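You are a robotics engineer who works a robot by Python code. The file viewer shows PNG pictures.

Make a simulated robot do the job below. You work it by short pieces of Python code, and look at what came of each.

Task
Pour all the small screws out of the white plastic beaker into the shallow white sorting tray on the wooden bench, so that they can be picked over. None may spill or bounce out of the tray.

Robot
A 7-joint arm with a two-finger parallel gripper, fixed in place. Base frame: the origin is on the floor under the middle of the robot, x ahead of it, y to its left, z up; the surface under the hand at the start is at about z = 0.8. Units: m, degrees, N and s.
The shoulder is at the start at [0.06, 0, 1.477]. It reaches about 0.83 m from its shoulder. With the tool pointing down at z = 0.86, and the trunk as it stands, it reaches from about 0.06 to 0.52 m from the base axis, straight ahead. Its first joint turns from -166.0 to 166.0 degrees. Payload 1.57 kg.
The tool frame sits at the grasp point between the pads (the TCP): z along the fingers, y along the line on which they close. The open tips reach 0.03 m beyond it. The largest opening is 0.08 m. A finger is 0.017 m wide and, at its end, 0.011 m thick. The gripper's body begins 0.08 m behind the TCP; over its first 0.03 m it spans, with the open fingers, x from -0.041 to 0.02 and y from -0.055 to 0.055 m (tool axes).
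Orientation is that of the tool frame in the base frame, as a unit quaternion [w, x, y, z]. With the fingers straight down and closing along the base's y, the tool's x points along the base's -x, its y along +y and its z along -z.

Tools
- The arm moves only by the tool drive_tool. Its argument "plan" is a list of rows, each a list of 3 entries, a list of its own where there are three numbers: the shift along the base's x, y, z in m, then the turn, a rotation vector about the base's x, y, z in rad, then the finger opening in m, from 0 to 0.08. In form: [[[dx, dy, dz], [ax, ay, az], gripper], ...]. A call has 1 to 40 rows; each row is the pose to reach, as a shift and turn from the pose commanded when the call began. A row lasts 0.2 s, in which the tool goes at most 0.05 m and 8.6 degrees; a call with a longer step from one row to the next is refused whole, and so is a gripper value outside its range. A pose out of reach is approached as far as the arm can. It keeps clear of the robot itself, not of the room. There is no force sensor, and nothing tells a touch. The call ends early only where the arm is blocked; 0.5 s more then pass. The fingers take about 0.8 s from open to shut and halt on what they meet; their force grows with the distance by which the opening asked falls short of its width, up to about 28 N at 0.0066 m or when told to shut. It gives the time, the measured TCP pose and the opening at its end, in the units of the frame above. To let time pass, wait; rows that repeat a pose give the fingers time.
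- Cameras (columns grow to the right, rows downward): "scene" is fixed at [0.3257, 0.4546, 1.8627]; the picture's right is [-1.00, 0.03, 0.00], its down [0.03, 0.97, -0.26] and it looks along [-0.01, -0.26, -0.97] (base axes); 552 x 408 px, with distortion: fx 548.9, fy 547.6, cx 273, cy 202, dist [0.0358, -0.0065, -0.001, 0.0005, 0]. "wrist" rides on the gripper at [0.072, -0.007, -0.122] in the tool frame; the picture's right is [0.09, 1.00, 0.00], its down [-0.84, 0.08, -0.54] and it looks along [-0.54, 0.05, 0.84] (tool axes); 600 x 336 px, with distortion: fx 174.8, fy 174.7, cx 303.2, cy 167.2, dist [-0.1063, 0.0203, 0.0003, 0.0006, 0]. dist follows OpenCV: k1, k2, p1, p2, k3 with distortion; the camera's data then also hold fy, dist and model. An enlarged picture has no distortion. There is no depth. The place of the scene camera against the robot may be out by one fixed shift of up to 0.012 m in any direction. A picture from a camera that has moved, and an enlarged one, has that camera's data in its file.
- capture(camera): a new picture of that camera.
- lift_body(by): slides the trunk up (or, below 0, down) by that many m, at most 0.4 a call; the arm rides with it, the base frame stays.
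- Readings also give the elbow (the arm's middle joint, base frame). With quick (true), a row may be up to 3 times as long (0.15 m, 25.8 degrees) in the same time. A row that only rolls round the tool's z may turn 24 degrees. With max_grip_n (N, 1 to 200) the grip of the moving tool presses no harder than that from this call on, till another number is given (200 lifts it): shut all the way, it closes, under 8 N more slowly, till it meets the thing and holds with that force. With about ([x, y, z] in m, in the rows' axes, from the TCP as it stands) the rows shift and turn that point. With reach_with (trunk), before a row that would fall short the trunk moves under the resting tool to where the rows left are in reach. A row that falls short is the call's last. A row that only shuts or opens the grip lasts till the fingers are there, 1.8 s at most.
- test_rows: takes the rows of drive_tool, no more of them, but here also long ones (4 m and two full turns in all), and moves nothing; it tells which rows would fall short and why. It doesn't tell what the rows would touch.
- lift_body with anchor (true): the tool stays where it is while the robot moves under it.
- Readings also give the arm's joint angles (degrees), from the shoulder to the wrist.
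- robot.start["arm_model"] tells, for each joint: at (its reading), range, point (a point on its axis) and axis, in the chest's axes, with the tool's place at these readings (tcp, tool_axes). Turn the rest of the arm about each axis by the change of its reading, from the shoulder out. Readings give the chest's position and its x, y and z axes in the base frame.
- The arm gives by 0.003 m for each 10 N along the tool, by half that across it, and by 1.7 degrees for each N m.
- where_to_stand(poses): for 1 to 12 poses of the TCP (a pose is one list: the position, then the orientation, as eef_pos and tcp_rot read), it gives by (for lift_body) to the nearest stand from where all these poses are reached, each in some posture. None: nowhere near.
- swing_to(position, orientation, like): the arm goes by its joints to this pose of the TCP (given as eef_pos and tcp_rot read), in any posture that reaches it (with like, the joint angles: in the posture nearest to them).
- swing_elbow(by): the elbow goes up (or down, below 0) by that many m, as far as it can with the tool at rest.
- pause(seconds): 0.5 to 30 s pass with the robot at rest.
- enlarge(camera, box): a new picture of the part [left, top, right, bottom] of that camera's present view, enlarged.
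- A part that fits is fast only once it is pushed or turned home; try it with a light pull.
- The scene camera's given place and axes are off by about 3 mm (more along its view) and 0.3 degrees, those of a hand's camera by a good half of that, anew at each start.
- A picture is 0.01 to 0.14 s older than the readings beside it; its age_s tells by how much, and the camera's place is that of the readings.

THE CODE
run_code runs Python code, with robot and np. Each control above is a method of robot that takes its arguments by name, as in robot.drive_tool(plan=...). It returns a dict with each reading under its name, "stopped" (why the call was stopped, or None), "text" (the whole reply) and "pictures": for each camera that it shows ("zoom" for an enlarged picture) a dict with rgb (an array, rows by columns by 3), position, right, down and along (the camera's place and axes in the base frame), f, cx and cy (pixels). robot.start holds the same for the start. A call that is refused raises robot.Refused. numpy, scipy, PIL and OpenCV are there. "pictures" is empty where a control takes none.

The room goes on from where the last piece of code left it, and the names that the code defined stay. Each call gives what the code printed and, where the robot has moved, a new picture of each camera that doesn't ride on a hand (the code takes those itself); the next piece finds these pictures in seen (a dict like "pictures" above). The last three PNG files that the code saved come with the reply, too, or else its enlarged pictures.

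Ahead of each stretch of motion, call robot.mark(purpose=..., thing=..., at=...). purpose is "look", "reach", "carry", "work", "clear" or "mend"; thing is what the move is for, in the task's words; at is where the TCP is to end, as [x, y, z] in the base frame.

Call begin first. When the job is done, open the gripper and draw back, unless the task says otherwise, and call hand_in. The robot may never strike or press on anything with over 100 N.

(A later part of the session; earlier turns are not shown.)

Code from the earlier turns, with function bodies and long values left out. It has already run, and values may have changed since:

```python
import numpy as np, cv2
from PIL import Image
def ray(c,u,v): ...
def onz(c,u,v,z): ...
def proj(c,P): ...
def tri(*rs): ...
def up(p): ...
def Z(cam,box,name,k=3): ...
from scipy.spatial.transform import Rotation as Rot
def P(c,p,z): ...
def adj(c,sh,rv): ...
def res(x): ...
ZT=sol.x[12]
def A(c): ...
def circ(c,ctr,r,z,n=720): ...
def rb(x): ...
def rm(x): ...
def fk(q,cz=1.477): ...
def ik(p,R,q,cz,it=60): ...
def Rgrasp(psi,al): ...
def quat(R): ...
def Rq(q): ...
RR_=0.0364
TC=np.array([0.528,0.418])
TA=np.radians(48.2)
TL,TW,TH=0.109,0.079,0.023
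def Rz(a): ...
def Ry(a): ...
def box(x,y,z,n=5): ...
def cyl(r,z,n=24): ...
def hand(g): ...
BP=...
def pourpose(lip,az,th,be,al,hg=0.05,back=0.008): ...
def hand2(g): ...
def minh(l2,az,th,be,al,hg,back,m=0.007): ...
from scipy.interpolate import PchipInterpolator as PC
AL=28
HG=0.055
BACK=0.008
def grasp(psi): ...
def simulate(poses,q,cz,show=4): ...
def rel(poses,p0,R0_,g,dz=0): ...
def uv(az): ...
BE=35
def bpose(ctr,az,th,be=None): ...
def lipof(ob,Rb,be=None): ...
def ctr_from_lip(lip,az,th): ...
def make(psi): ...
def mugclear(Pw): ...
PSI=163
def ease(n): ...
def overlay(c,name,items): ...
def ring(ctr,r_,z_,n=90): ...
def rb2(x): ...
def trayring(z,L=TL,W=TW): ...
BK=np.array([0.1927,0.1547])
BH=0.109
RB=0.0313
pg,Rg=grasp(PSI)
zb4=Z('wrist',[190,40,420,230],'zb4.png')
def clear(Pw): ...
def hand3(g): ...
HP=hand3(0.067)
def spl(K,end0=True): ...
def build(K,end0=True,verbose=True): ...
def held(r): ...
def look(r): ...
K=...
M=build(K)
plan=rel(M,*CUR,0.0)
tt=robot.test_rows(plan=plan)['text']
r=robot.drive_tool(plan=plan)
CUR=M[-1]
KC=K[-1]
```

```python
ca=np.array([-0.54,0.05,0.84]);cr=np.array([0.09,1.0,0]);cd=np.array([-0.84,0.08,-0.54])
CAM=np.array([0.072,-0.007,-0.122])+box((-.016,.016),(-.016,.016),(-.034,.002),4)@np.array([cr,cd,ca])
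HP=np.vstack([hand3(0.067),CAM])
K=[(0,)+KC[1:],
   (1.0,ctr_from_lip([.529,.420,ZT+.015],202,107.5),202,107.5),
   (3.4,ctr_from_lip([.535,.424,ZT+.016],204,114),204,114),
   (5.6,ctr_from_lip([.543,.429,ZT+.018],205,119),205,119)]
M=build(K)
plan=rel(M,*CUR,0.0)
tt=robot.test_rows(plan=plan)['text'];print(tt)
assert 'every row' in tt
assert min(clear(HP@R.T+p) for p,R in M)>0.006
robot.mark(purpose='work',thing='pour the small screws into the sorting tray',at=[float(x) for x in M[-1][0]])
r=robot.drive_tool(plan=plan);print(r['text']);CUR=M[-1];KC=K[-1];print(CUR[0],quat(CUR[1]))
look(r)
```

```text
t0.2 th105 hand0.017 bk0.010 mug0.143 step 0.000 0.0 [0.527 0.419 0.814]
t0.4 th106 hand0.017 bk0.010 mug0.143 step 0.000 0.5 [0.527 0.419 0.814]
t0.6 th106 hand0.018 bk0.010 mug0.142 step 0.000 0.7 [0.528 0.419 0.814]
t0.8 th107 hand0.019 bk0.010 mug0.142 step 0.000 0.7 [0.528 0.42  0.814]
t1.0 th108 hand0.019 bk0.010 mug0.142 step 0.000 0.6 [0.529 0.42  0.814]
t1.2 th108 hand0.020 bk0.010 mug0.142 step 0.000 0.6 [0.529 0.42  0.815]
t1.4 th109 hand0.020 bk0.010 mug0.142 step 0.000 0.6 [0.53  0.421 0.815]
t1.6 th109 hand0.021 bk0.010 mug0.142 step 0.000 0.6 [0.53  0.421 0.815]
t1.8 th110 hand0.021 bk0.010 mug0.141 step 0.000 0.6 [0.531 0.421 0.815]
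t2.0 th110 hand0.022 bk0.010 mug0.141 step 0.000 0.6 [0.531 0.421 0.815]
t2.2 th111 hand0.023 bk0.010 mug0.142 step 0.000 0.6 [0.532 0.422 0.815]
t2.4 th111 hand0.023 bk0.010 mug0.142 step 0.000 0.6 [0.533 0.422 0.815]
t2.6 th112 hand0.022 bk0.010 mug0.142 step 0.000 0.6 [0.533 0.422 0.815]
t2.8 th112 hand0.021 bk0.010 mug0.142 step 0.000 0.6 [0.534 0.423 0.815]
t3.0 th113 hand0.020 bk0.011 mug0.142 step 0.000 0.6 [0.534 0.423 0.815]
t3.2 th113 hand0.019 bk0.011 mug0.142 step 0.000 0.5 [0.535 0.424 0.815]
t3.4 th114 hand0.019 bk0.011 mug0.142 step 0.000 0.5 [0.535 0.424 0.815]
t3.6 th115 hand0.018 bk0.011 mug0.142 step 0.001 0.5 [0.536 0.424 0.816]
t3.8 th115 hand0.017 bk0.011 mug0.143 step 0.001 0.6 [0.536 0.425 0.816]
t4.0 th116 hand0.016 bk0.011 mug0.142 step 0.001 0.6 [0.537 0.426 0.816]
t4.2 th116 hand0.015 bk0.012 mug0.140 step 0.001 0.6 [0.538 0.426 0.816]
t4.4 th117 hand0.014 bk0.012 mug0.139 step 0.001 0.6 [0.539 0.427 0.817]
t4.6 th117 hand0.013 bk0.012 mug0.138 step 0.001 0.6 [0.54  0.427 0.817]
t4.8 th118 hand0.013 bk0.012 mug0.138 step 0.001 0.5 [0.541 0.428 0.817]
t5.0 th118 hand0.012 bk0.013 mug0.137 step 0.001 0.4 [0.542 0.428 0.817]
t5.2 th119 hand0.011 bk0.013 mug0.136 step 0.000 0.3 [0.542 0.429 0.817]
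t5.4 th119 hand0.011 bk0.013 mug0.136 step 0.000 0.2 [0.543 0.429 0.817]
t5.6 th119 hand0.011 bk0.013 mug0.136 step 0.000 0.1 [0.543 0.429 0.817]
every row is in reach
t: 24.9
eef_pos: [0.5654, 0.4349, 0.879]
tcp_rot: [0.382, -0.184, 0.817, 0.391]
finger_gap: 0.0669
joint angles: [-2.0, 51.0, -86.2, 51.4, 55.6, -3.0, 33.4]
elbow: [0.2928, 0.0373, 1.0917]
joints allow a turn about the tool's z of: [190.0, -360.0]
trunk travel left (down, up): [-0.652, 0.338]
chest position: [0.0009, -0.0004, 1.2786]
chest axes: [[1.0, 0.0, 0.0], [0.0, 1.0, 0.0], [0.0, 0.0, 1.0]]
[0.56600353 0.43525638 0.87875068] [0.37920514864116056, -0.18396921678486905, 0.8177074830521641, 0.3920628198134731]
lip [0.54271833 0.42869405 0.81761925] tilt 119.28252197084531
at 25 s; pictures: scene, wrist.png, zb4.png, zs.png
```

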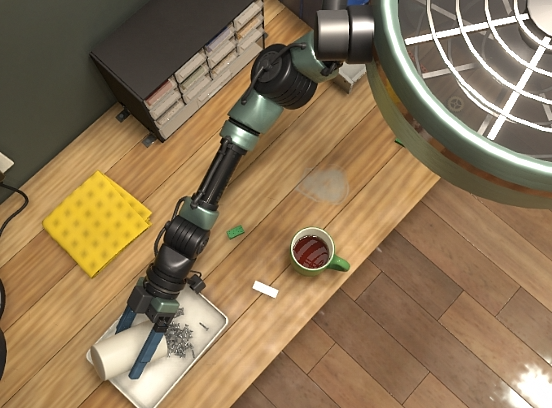

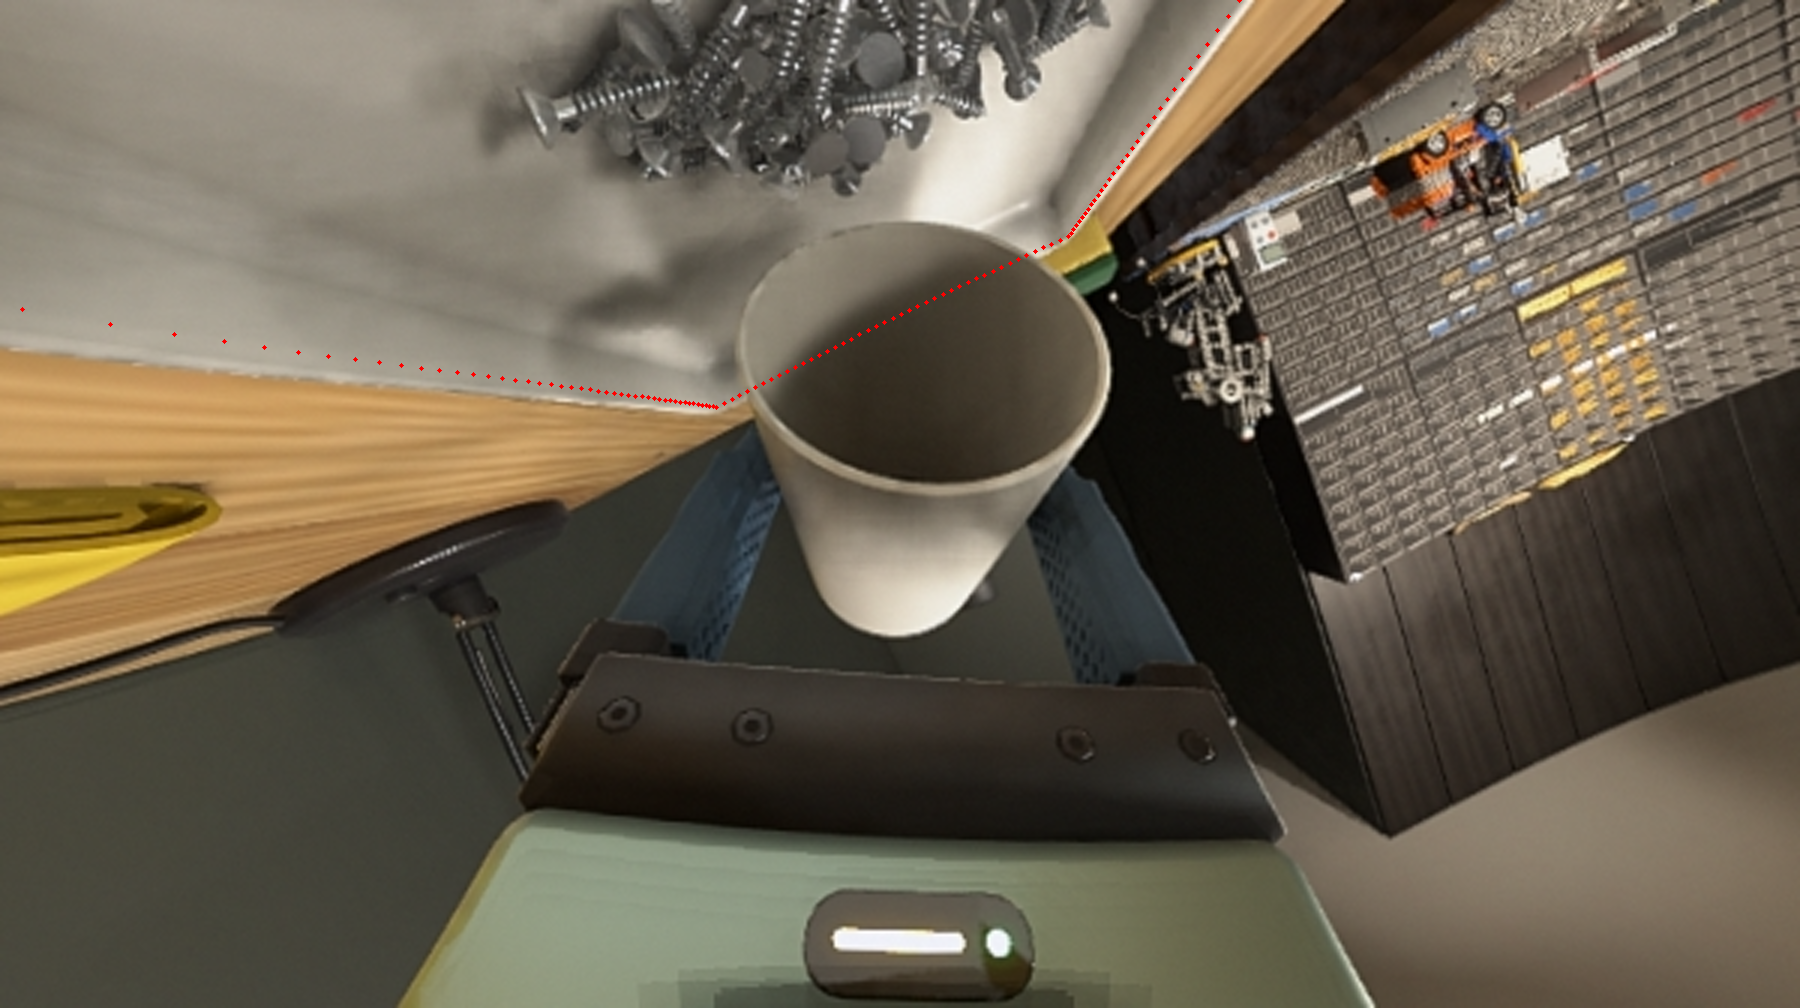

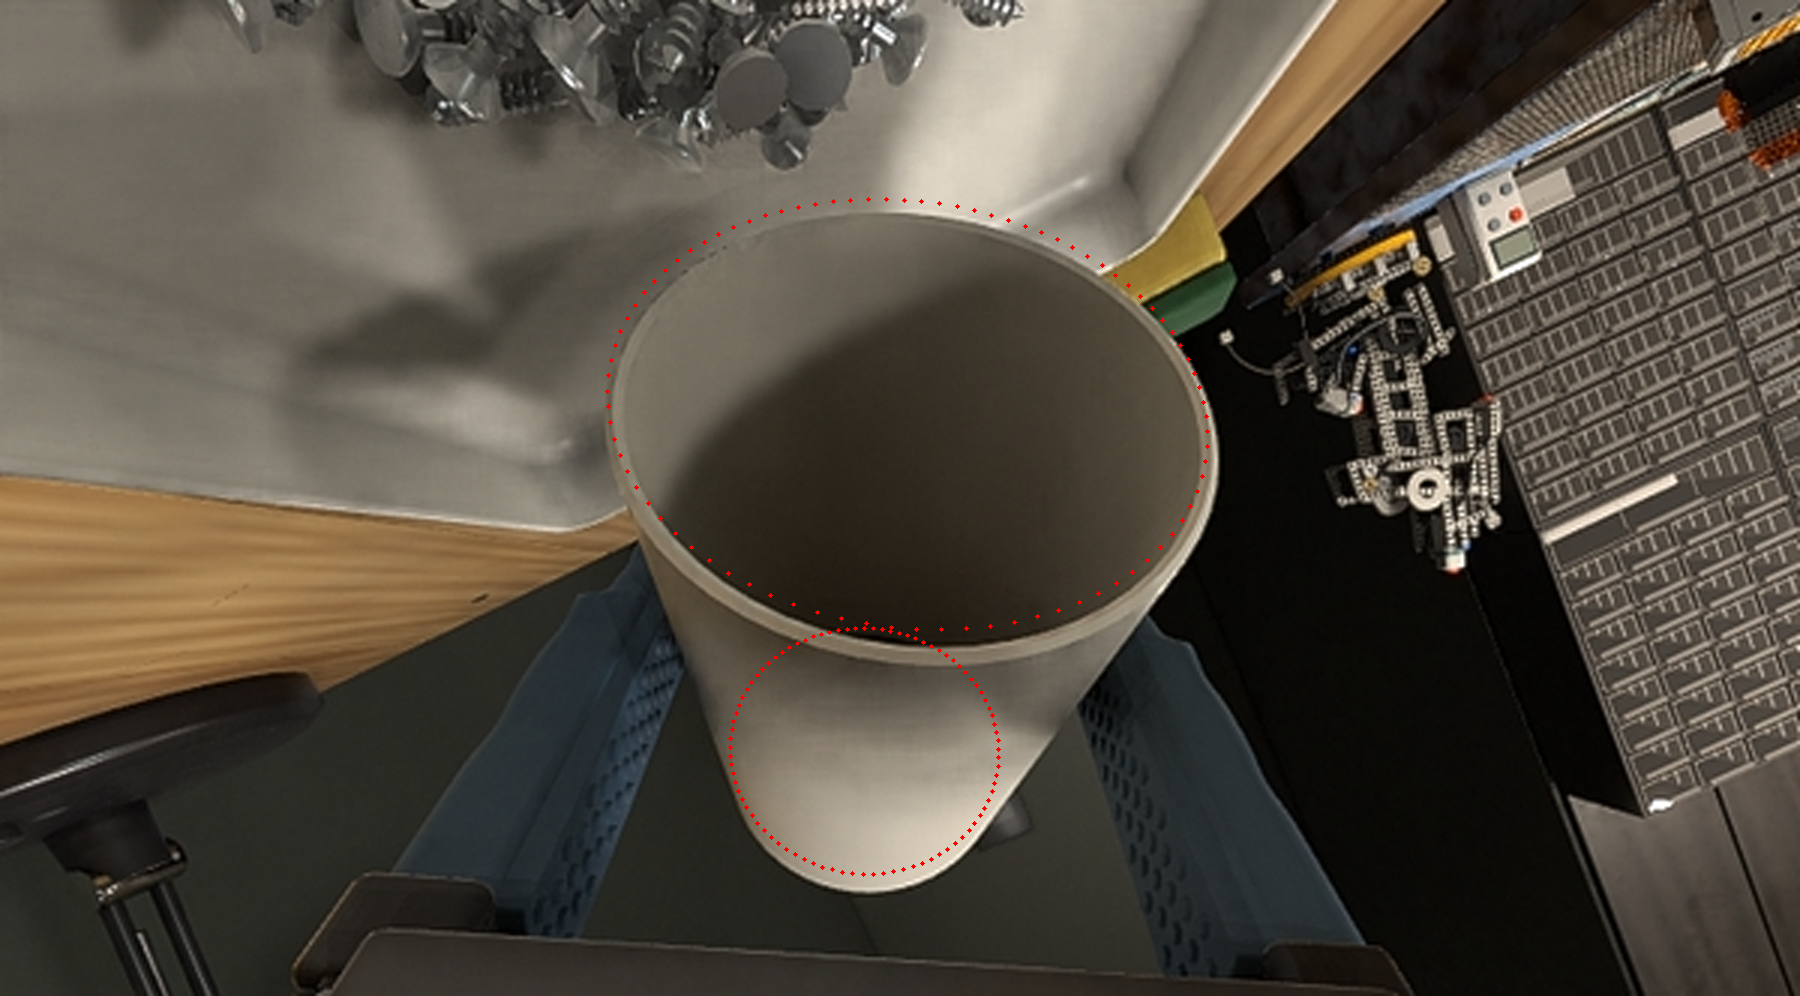

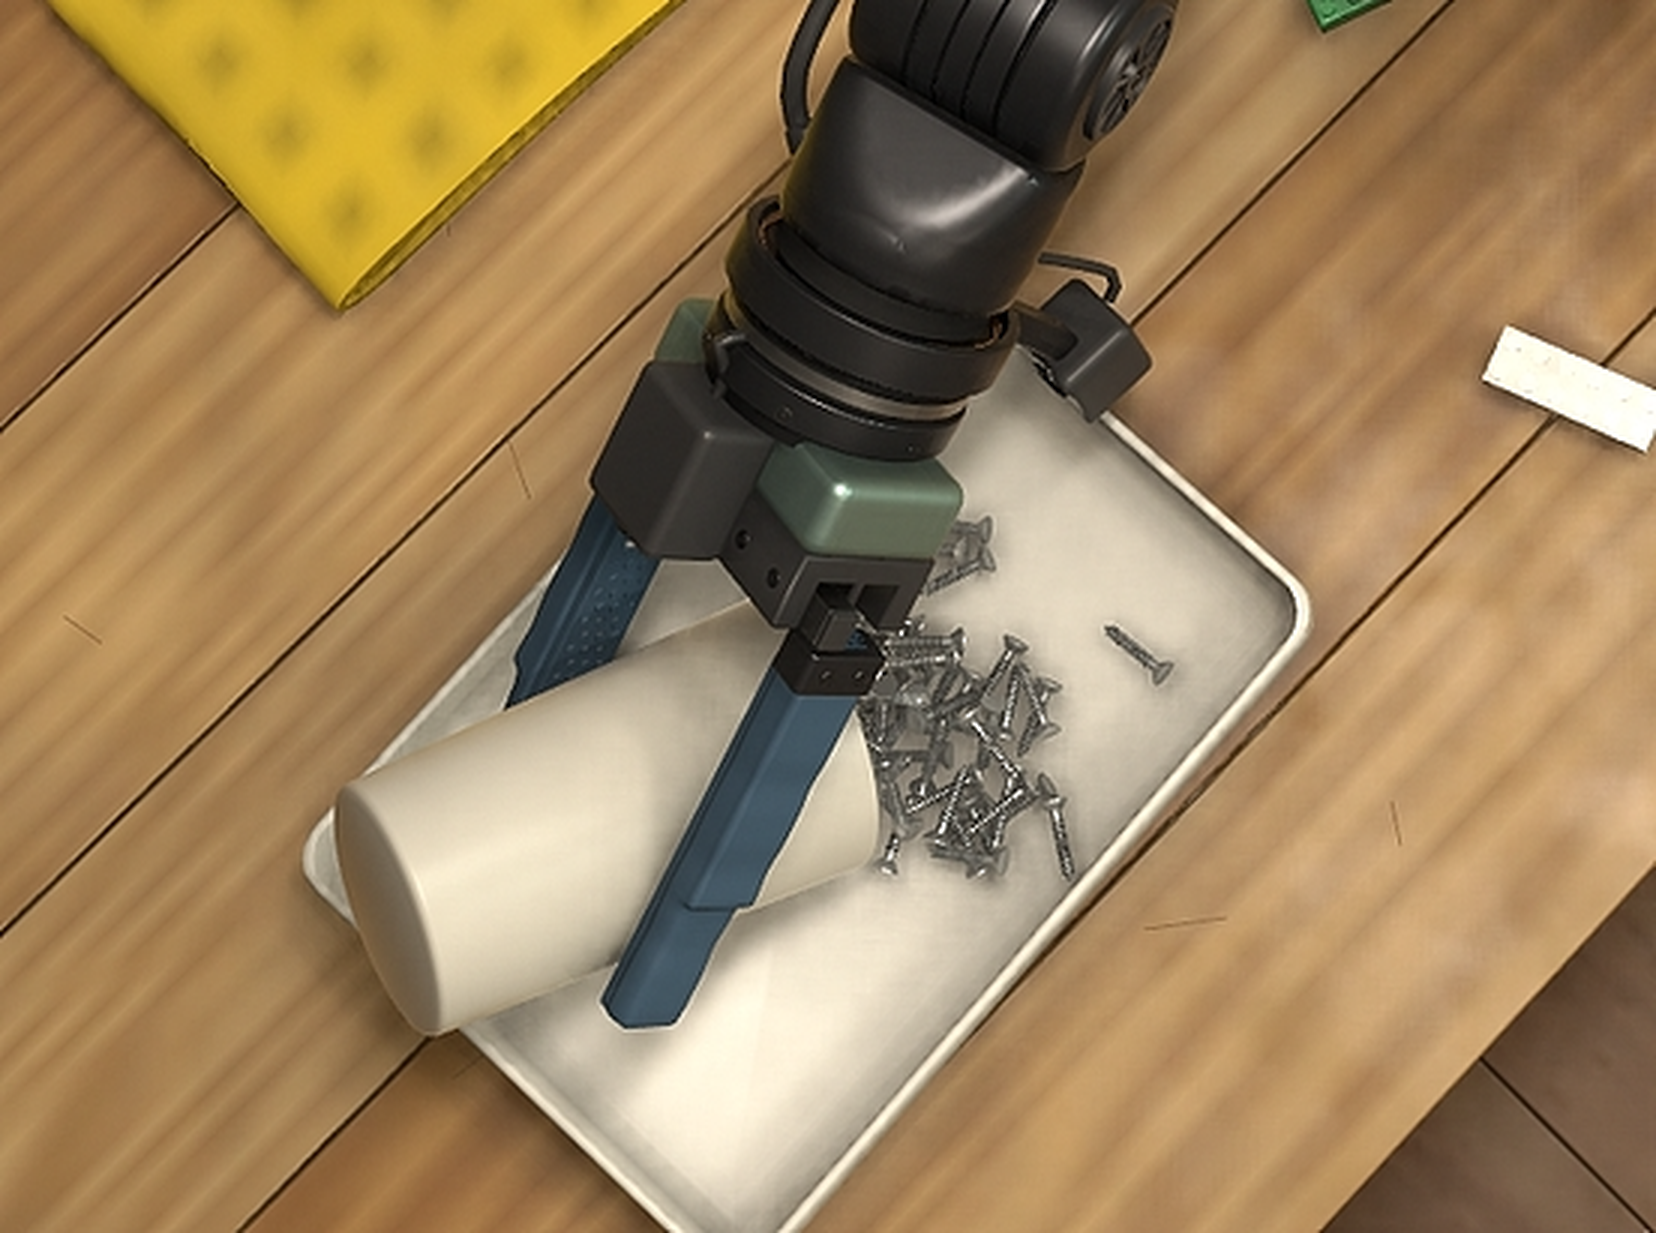

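```python
c=robot.enlarge(camera='wrist',box=[240,65,380,175])['pictures']['zoom']
im=(255*np.clip(c['rgb']/110.,0,1)).astype(np.uint8);Image.fromarray(im).resize((1200,664),Image.LANCZOS).save('inside.png')
K=[(0,)+KC[1:],
   (1.0,ctr_from_lip([.525,.416,ZT+.062],199,100),199,100),
   (2.2,ctr_from_lip([.465,.355,ZT+.125],188,63),188,63),
   (3.2,np.r_[.415,.25,ZT+HG+.095],189,31),
   (4.2,np.r_[.28,.162,ZT+HG+.075],PSI+BE-3,7),
   (5.0,np.r_[BK+[.005,-.001],ZT+HG+.028],PSI+BE,0),
   (5.6,np.r_[BK,ZT+HG+.005],PSI+BE,0),
   (6.2,np.r_[BK,ZT+HG-.0004],PSI+BE,0)]
M=build(K)
plan=rel(M,*CUR,0.0)
print(robot.test_rows(plan=plan)['text'])
q=simulate(M,np.radians(r['joint angles']),1.278,3)
```

```text
t0.2 th118 hand0.016 bk0.016 mug0.140 step 0.000 0.0 [0.542 0.428 0.821]
t0.4 th115 hand0.031 bk0.024 mug0.145 step 0.007 3.4 [0.539 0.426 0.828]
t0.6 th110 hand0.039 bk0.035 mug0.147 step 0.009 4.7 [0.534 0.423 0.839]
t0.8 th105 hand0.044 bk0.047 mug0.153 step 0.009 5.3 [0.529 0.419 0.851]
t1.0 th100 hand0.048 bk0.057 mug0.161 step 0.008 5.2 [0.525 0.416 0.861]
t1.2 th95 hand0.052 bk0.065 mug0.166 step 0.007 5.4 [0.519 0.411 0.871]
t1.4 th89 hand0.056 bk0.063 mug0.172 step 0.010 6.3 [0.511 0.404 0.881]
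t1.6 th83 hand0.059 bk0.061 mug0.181 step 0.013 6.8 [0.5   0.394 0.891]
t1.8 th76 hand0.062 bk0.059 mug0.185 step 0.016 7.0 [0.489 0.383 0.902]
t2.0 th69 hand0.065 bk0.058 mug0.193 step 0.017 6.8 [0.477 0.37  0.913]
t2.2 th63 hand0.069 bk0.058 mug0.200 step 0.018 6.5 [0.465 0.355 0.924]
t2.4 th57 hand0.074 bk0.059 mug0.184 step 0.023 6.5 [0.45  0.336 0.936]
t2.6 th50 hand0.078 bk0.062 mug0.163 step 0.031 6.7 [0.429 0.313 0.948]
t2.8 th43 hand0.096 bk0.061 mug0.144 step 0.035 6.7 [0.405 0.288 0.96 ]
t3.0 th37 hand0.112 bk0.074 mug0.129 step 0.036 6.4 [0.38  0.263 0.97 ]
t3.2 th31 hand0.115 bk0.087 mug0.113 step 0.034 5.8 [0.357 0.241 0.977]
t3.4 th25 hand0.116 bk0.086 mug0.095 step 0.033 5.6 [0.334 0.219 0.982]
t3.6 th20 hand0.116 bk0.084 mug0.075 step 0.035 5.7 [0.309 0.196 0.984]
t3.8 th15 hand0.115 bk0.080 mug0.058 step 0.035 5.4 [0.285 0.176 0.984]
t4.0 th10 hand0.112 bk0.076 mug0.049 step 0.032 4.6 [0.261 0.159 0.982]
t4.2 th7 hand0.108 bk0.072 mug0.043 step 0.027 3.4 [0.239 0.151 0.979]
t4.4 th4 hand0.100 bk0.064 mug0.031 step 0.027 2.7 [0.216 0.148 0.971]
t4.6 th2 hand0.089 bk0.052 mug0.028 step 0.029 2.5 [0.192 0.145 0.96 ]
t4.8 th1 hand0.076 bk0.039 mug0.032 step 0.025 1.8 [0.173 0.143 0.947]
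t5.0 th0 hand0.065 bk0.028 mug0.035 step 0.015 0.7 [0.163 0.142 0.936]
t5.2 th0 hand0.056 bk0.019 mug0.035 step 0.010 0.0 [0.16  0.143 0.927]
t5.4 th0 hand0.047 bk0.010 mug0.035 step 0.009 0.0 [0.159 0.143 0.919]
t5.6 th0 hand0.042 bk0.005 mug0.035 step 0.005 0.0 [0.158 0.143 0.913]
t5.8 th0 hand0.039 bk0.002 mug0.035 step 0.003 0.0 [0.158 0.143 0.911]
t6.0 th0 hand0.038 bk0.000 mug0.035 step 0.002 0.0 [0.158 0.143 0.909]
t6.2 th0 hand0.037 bk-0.000 mug0.035 step 0.001 0.0 [0.158 0.143 0.908]
every row is in reach
0 [0.566 0.435 0.881] [ -2.  51. -85.  53.  55.  -6.  34.] e0.000 elb [0.29 0.04 1.09] wr [0.46 0.26 0.98]
3 [0.566 0.429 0.905] [ -1.  51. -75.  60.  50. -27.  42.] e0.000 elb [0.3  0.03 1.1 ] wr [0.47 0.27 1.03]
6 [0.561 0.413 0.922] [ -1.  56. -72.  62.  56. -45.  51.] e0.000 elb [0.31 0.03 1.12] wr [0.49 0.28 1.09]
9 [0.538 0.375 0.935] [  1.  59. -69.  63.  67. -63.  58.] e0.000 elb [0.32 0.02 1.13] wr [0.51 0.26 1.12]
12 [0.495 0.319 0.948] [  7.  58. -66.  66.  78. -80.  61.] e0.000 elb [ 0.32 -0.    1.13] wr [0.53 0.21 1.14]
15 [0.419 0.246 0.956] [ 20.  52. -68.  78.  87. -97.  69.] e0.000 elb [ 0.3  -0.06  1.1 ] wr [0.52 0.15 1.13]
18 [0.338 0.183 0.946] [  32.   44.  -73.   86.   93. -110.   74.] e0.000 elb [ 0.26 -0.09  1.07] wr [0.49 0.1  1.09]
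21 [0.261 0.156 0.925] [  45.   36.  -85.   93.   94. -115.   78.] e0.000 elb [ 0.21 -0.1   1.04] wr [0.44 0.09 1.04]
24 [0.204 0.152 0.886] [  55.   31.  -99.   95.   90. -115.   76.] e0.000 elb [ 0.17 -0.11  1.02] wr [0.39 0.09 0.99]
27 [0.199 0.153 0.863] [  56.   30. -101.   92.   87. -113.   72.] e0.000 elb [ 0.17 -0.1   1.02] wr [0.39 0.09 0.97]
30 [0.199 0.153 0.858] [  55.   30. -101.   91.   87. -112.   71.] e0.000 elb [ 0.17 -0.1   1.02] wr [0.39 0.09 0.96]
at 25 s; pictures: scene, inside.png
```

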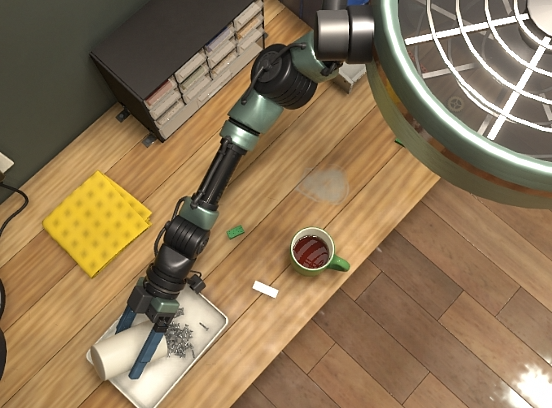

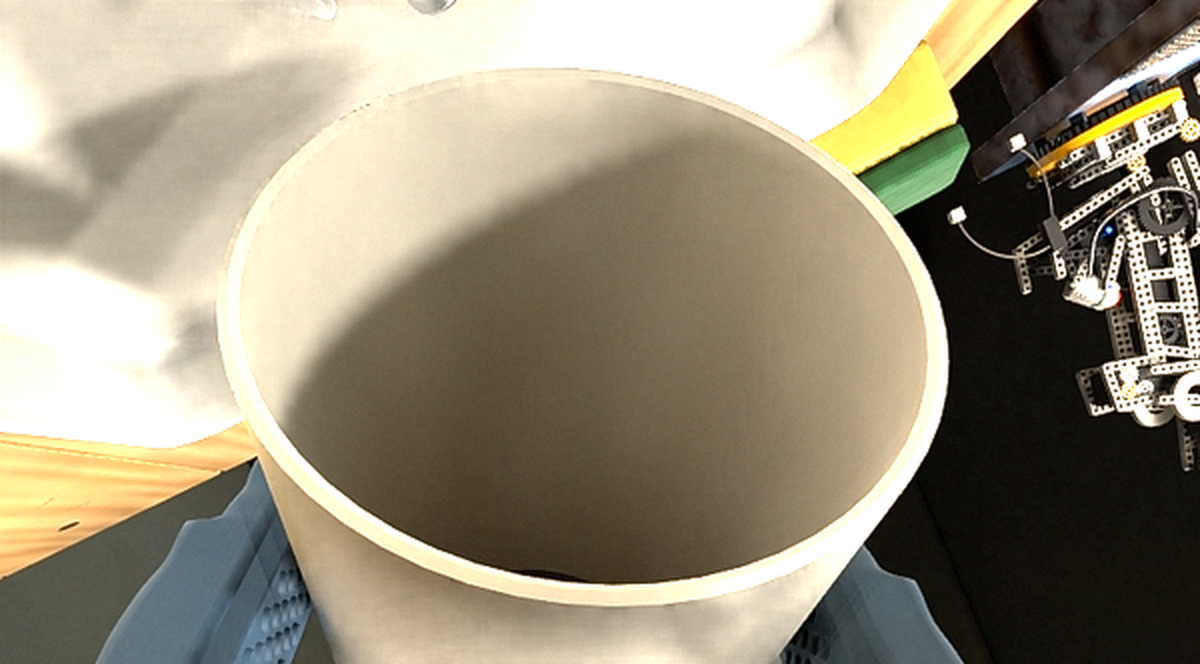

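```python
robot.mark(purpose='carry',thing='white plastic beaker',at=[float(x) for x in M[-1][0]])
r=robot.drive_tool(plan=plan);print(r['text']);CUR=M[-1];KC=K[-1];print(CUR[0],quat(CUR[1]))
ob,Rb=held(r);print(ob,np.degrees(np.arccos(Rb[2,2])))
c=Z('wrist',[190,40,420,230],'zb4.png')
Z('scene',[290,155,382,223],'zb.png')
Z('scene',[50,235,270,408],'zs.png');
```

```text
t: 31.3
eef_pos: [0.2002, 0.1527, 0.8583]
tcp_rot: [-0.509, 0.125, 0.848, 0.074]
finger_gap: 0.0669
joint angles: [48.1, 45.0, -110.6, 90.5, 101.8, -97.1, 70.0]
elbow: [0.2147, -0.1332, 1.0576]
joints allow a turn about the tool's z of: [130.0, -240.0]
trunk travel left (down, up): [-0.652, 0.338]
chest position: [0.0007, -0.0005, 1.2786]
chest axes: [[1.0, 0.0, 0.0002], [0.0, 1.0, 0.0001], [-0.0002, -0.0001, 1.0]]
[0.19945494 0.15263481 0.85785073] [-0.5093808263214268, 0.12669739395633708, 0.8477520579495033, 0.0761274745617834]
[0.19347132 0.15461286 0.79953606] 0.12063981731280247
at 31 s; pictures: scene, zb4.png, zb.png, zs.png
```

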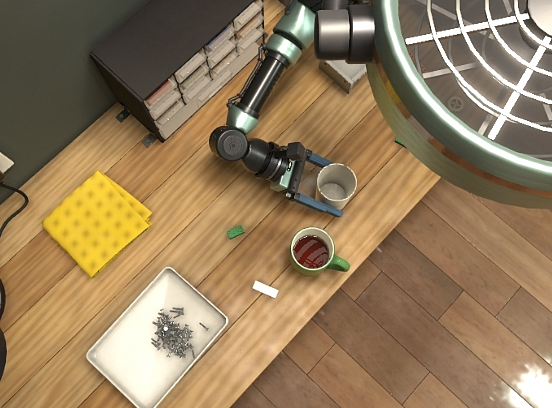

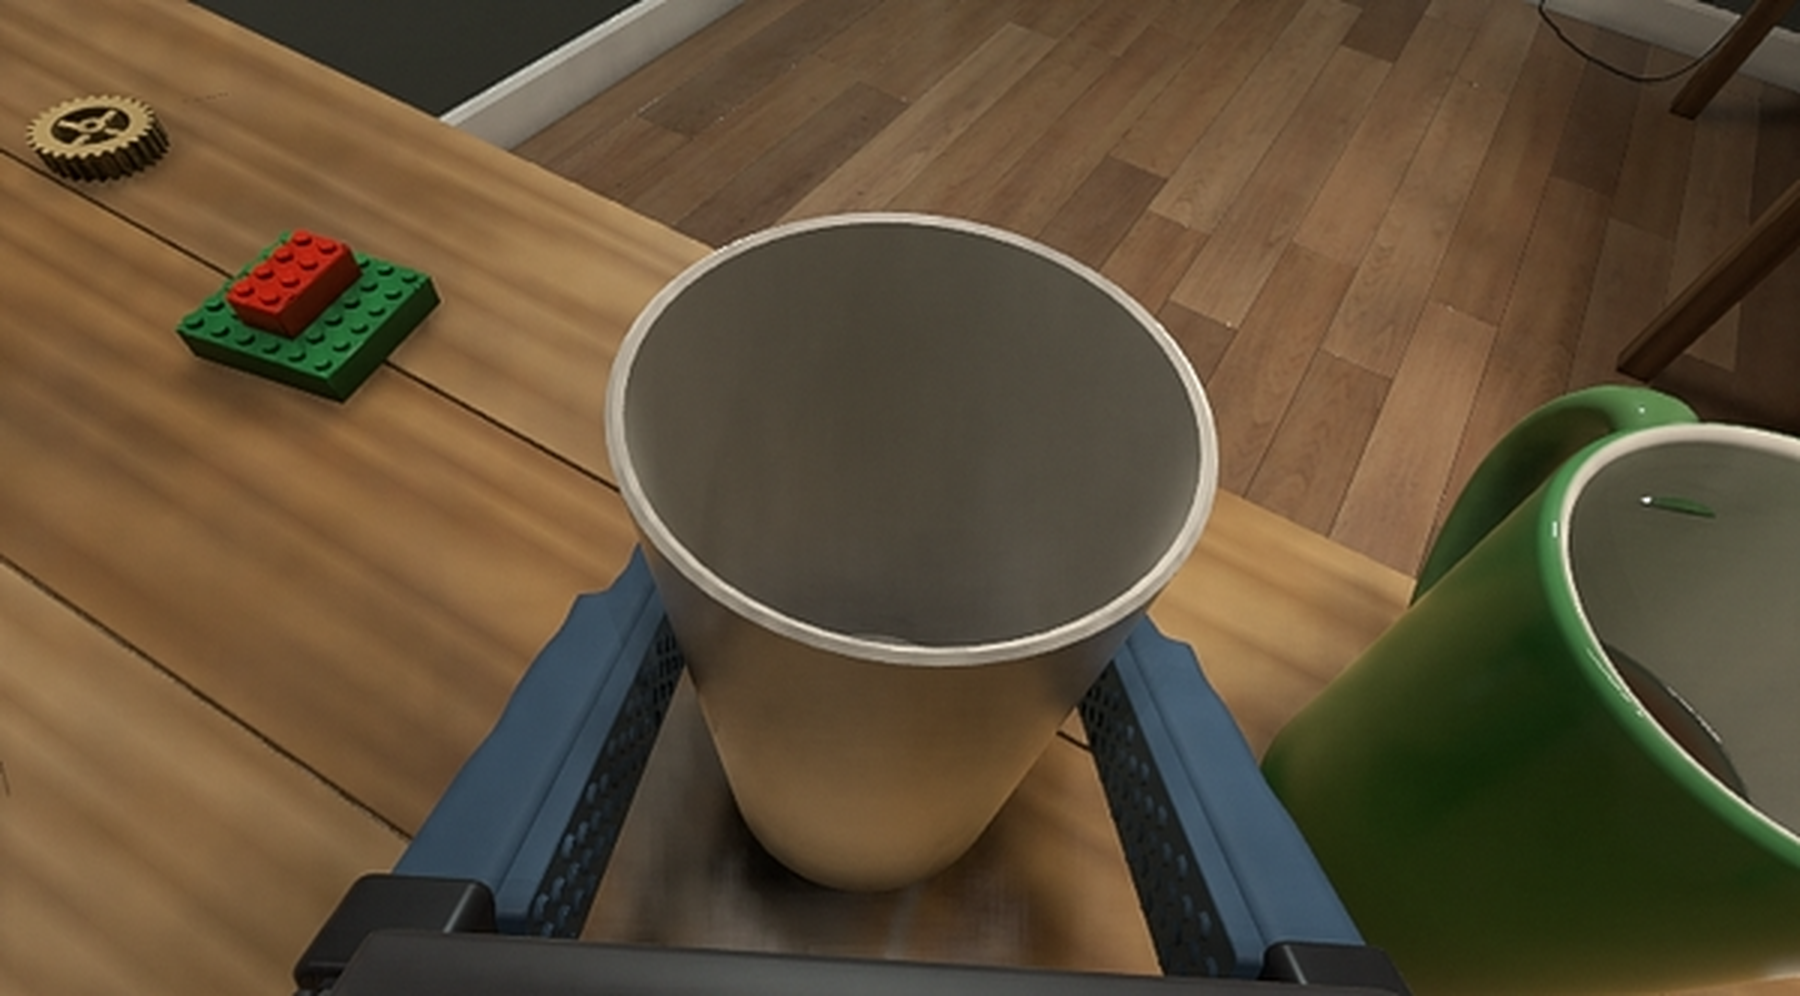

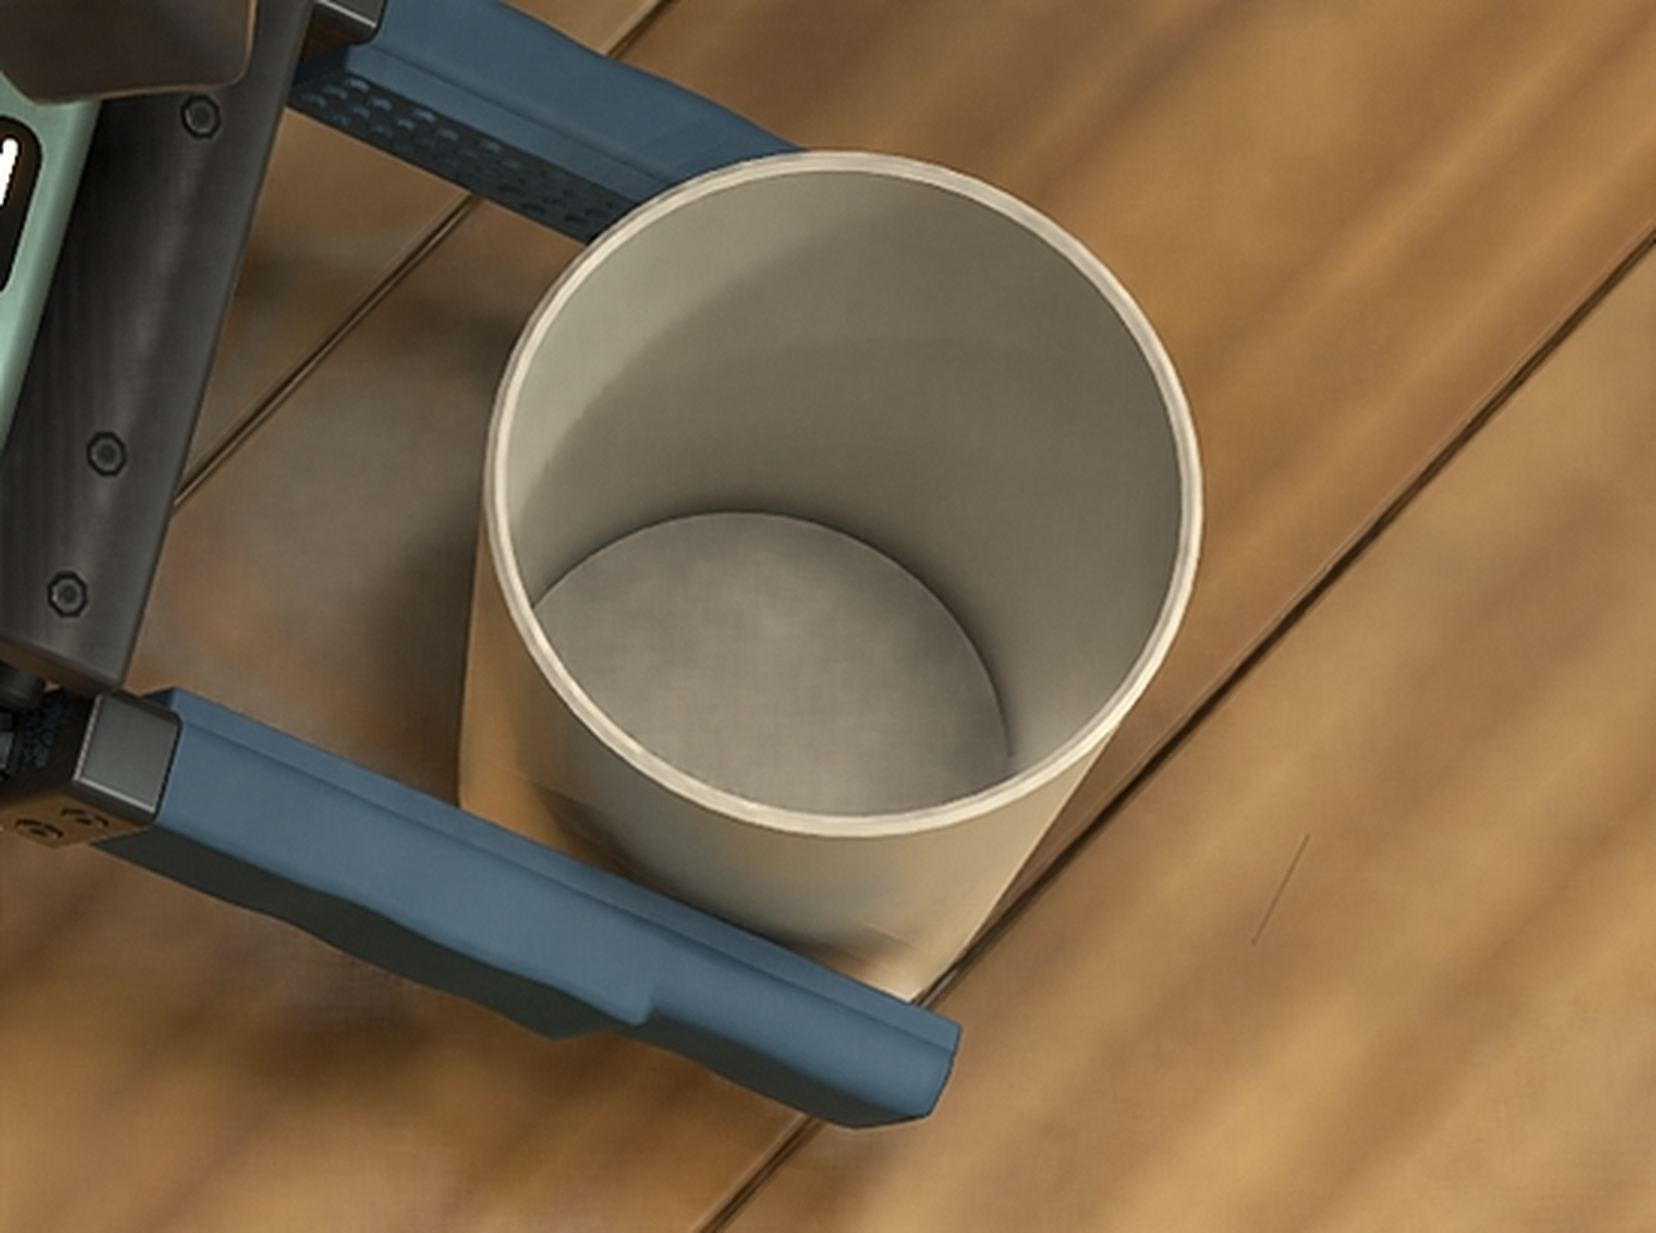

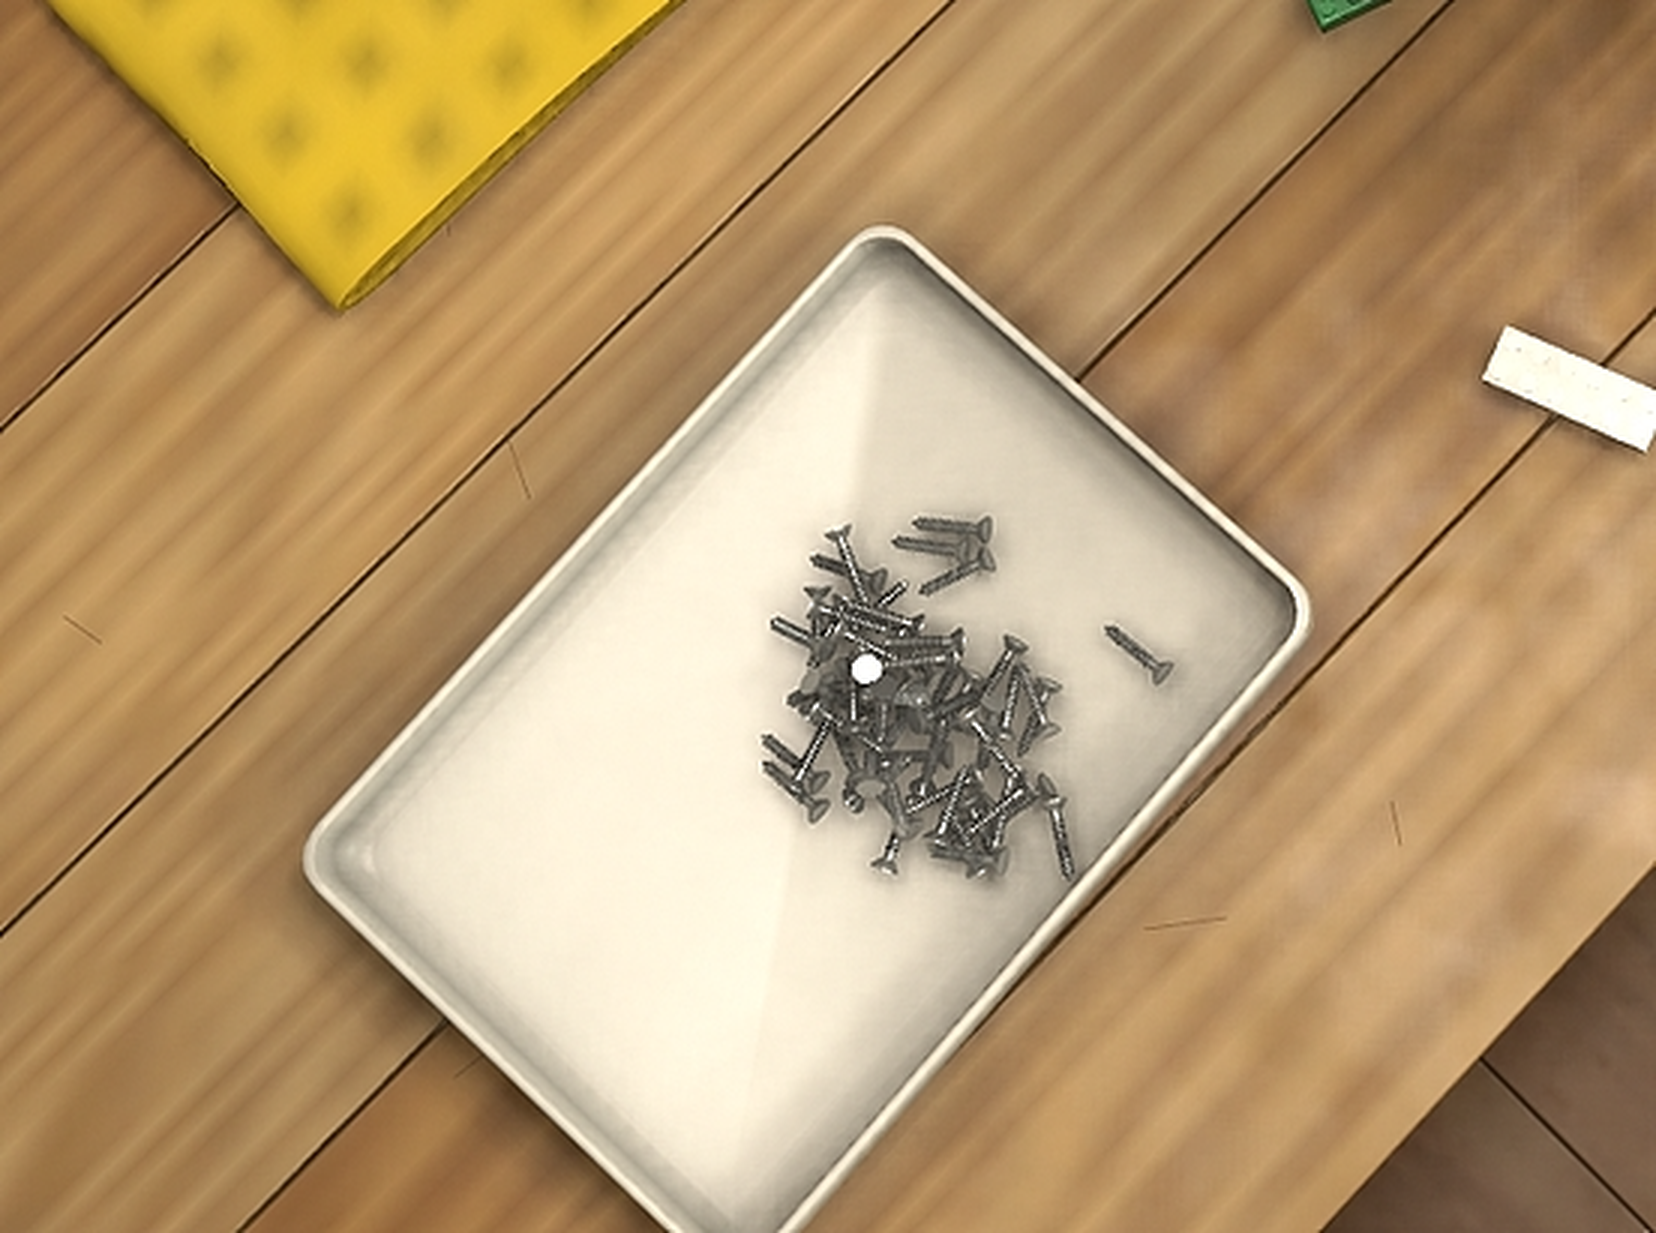

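```python
p0=CUR[0]
ts=[0,0.4,1.0,2.0];Y=np.array([np.r_[p0,AL],np.r_[p0+np.r_[-.014*uv(PSI),.006],AL],np.r_[p0+np.r_[-.062*uv(PSI),.045],AL+2],np.r_[.292,.140,.985,AL+12]])
from scipy.interpolate import CubicHermiteSpline
d=PC(ts,Y).derivative()(ts);d[0]=0;d[-1]=0
f=CubicHermiteSpline(ts,Y,d)
M=[CUR]+[(f(t)[:3],Rgrasp(PSI,f(t)[3])) for t in np.arange(1,11)*.2]
plan=rel(M,*CUR,0.08);plan[0]=[[0,0,0],[0,0,0],0.08]
tt=robot.test_rows(plan=plan)['text'];print(tt)
assert 'every row' in tt
robot.mark(purpose='clear',thing='white plastic beaker',at=[float(x) for x in M[-1][0]])
r=robot.drive_tool(plan=plan);print(r['text'])
Z('wrist',[210,90,400,230],'zb4.png')
Z('scene',[0,130,380,408],'zs.png')
Z('scene',[275,150,385,290],'zb.png');
```

```text
every row is in reach
t: 34.1
eef_pos: [0.2938, 0.1398, 0.986]
tcp_rot: [-0.418, 0.133, 0.896, 0.063]
finger_gap: 0.0801
joint angles: [41.3, 63.8, -94.5, 99.7, 112.7, -100.8, 81.1]
elbow: [0.2794, -0.1581, 1.1398]
joints allow a turn about the tool's z of: [120.0, -250.0]
trunk travel left (down, up): [-0.652, 0.338]
chest position: [-0.0004, -0.0004, 1.2772]
chest axes: [[1.0, 0.0, 0.0], [0.0, 1.0, 0.0], [0.0, 0.0, 1.0]]
at 34 s; pictures: scene, zb4.png, zs.png, zb.png
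```

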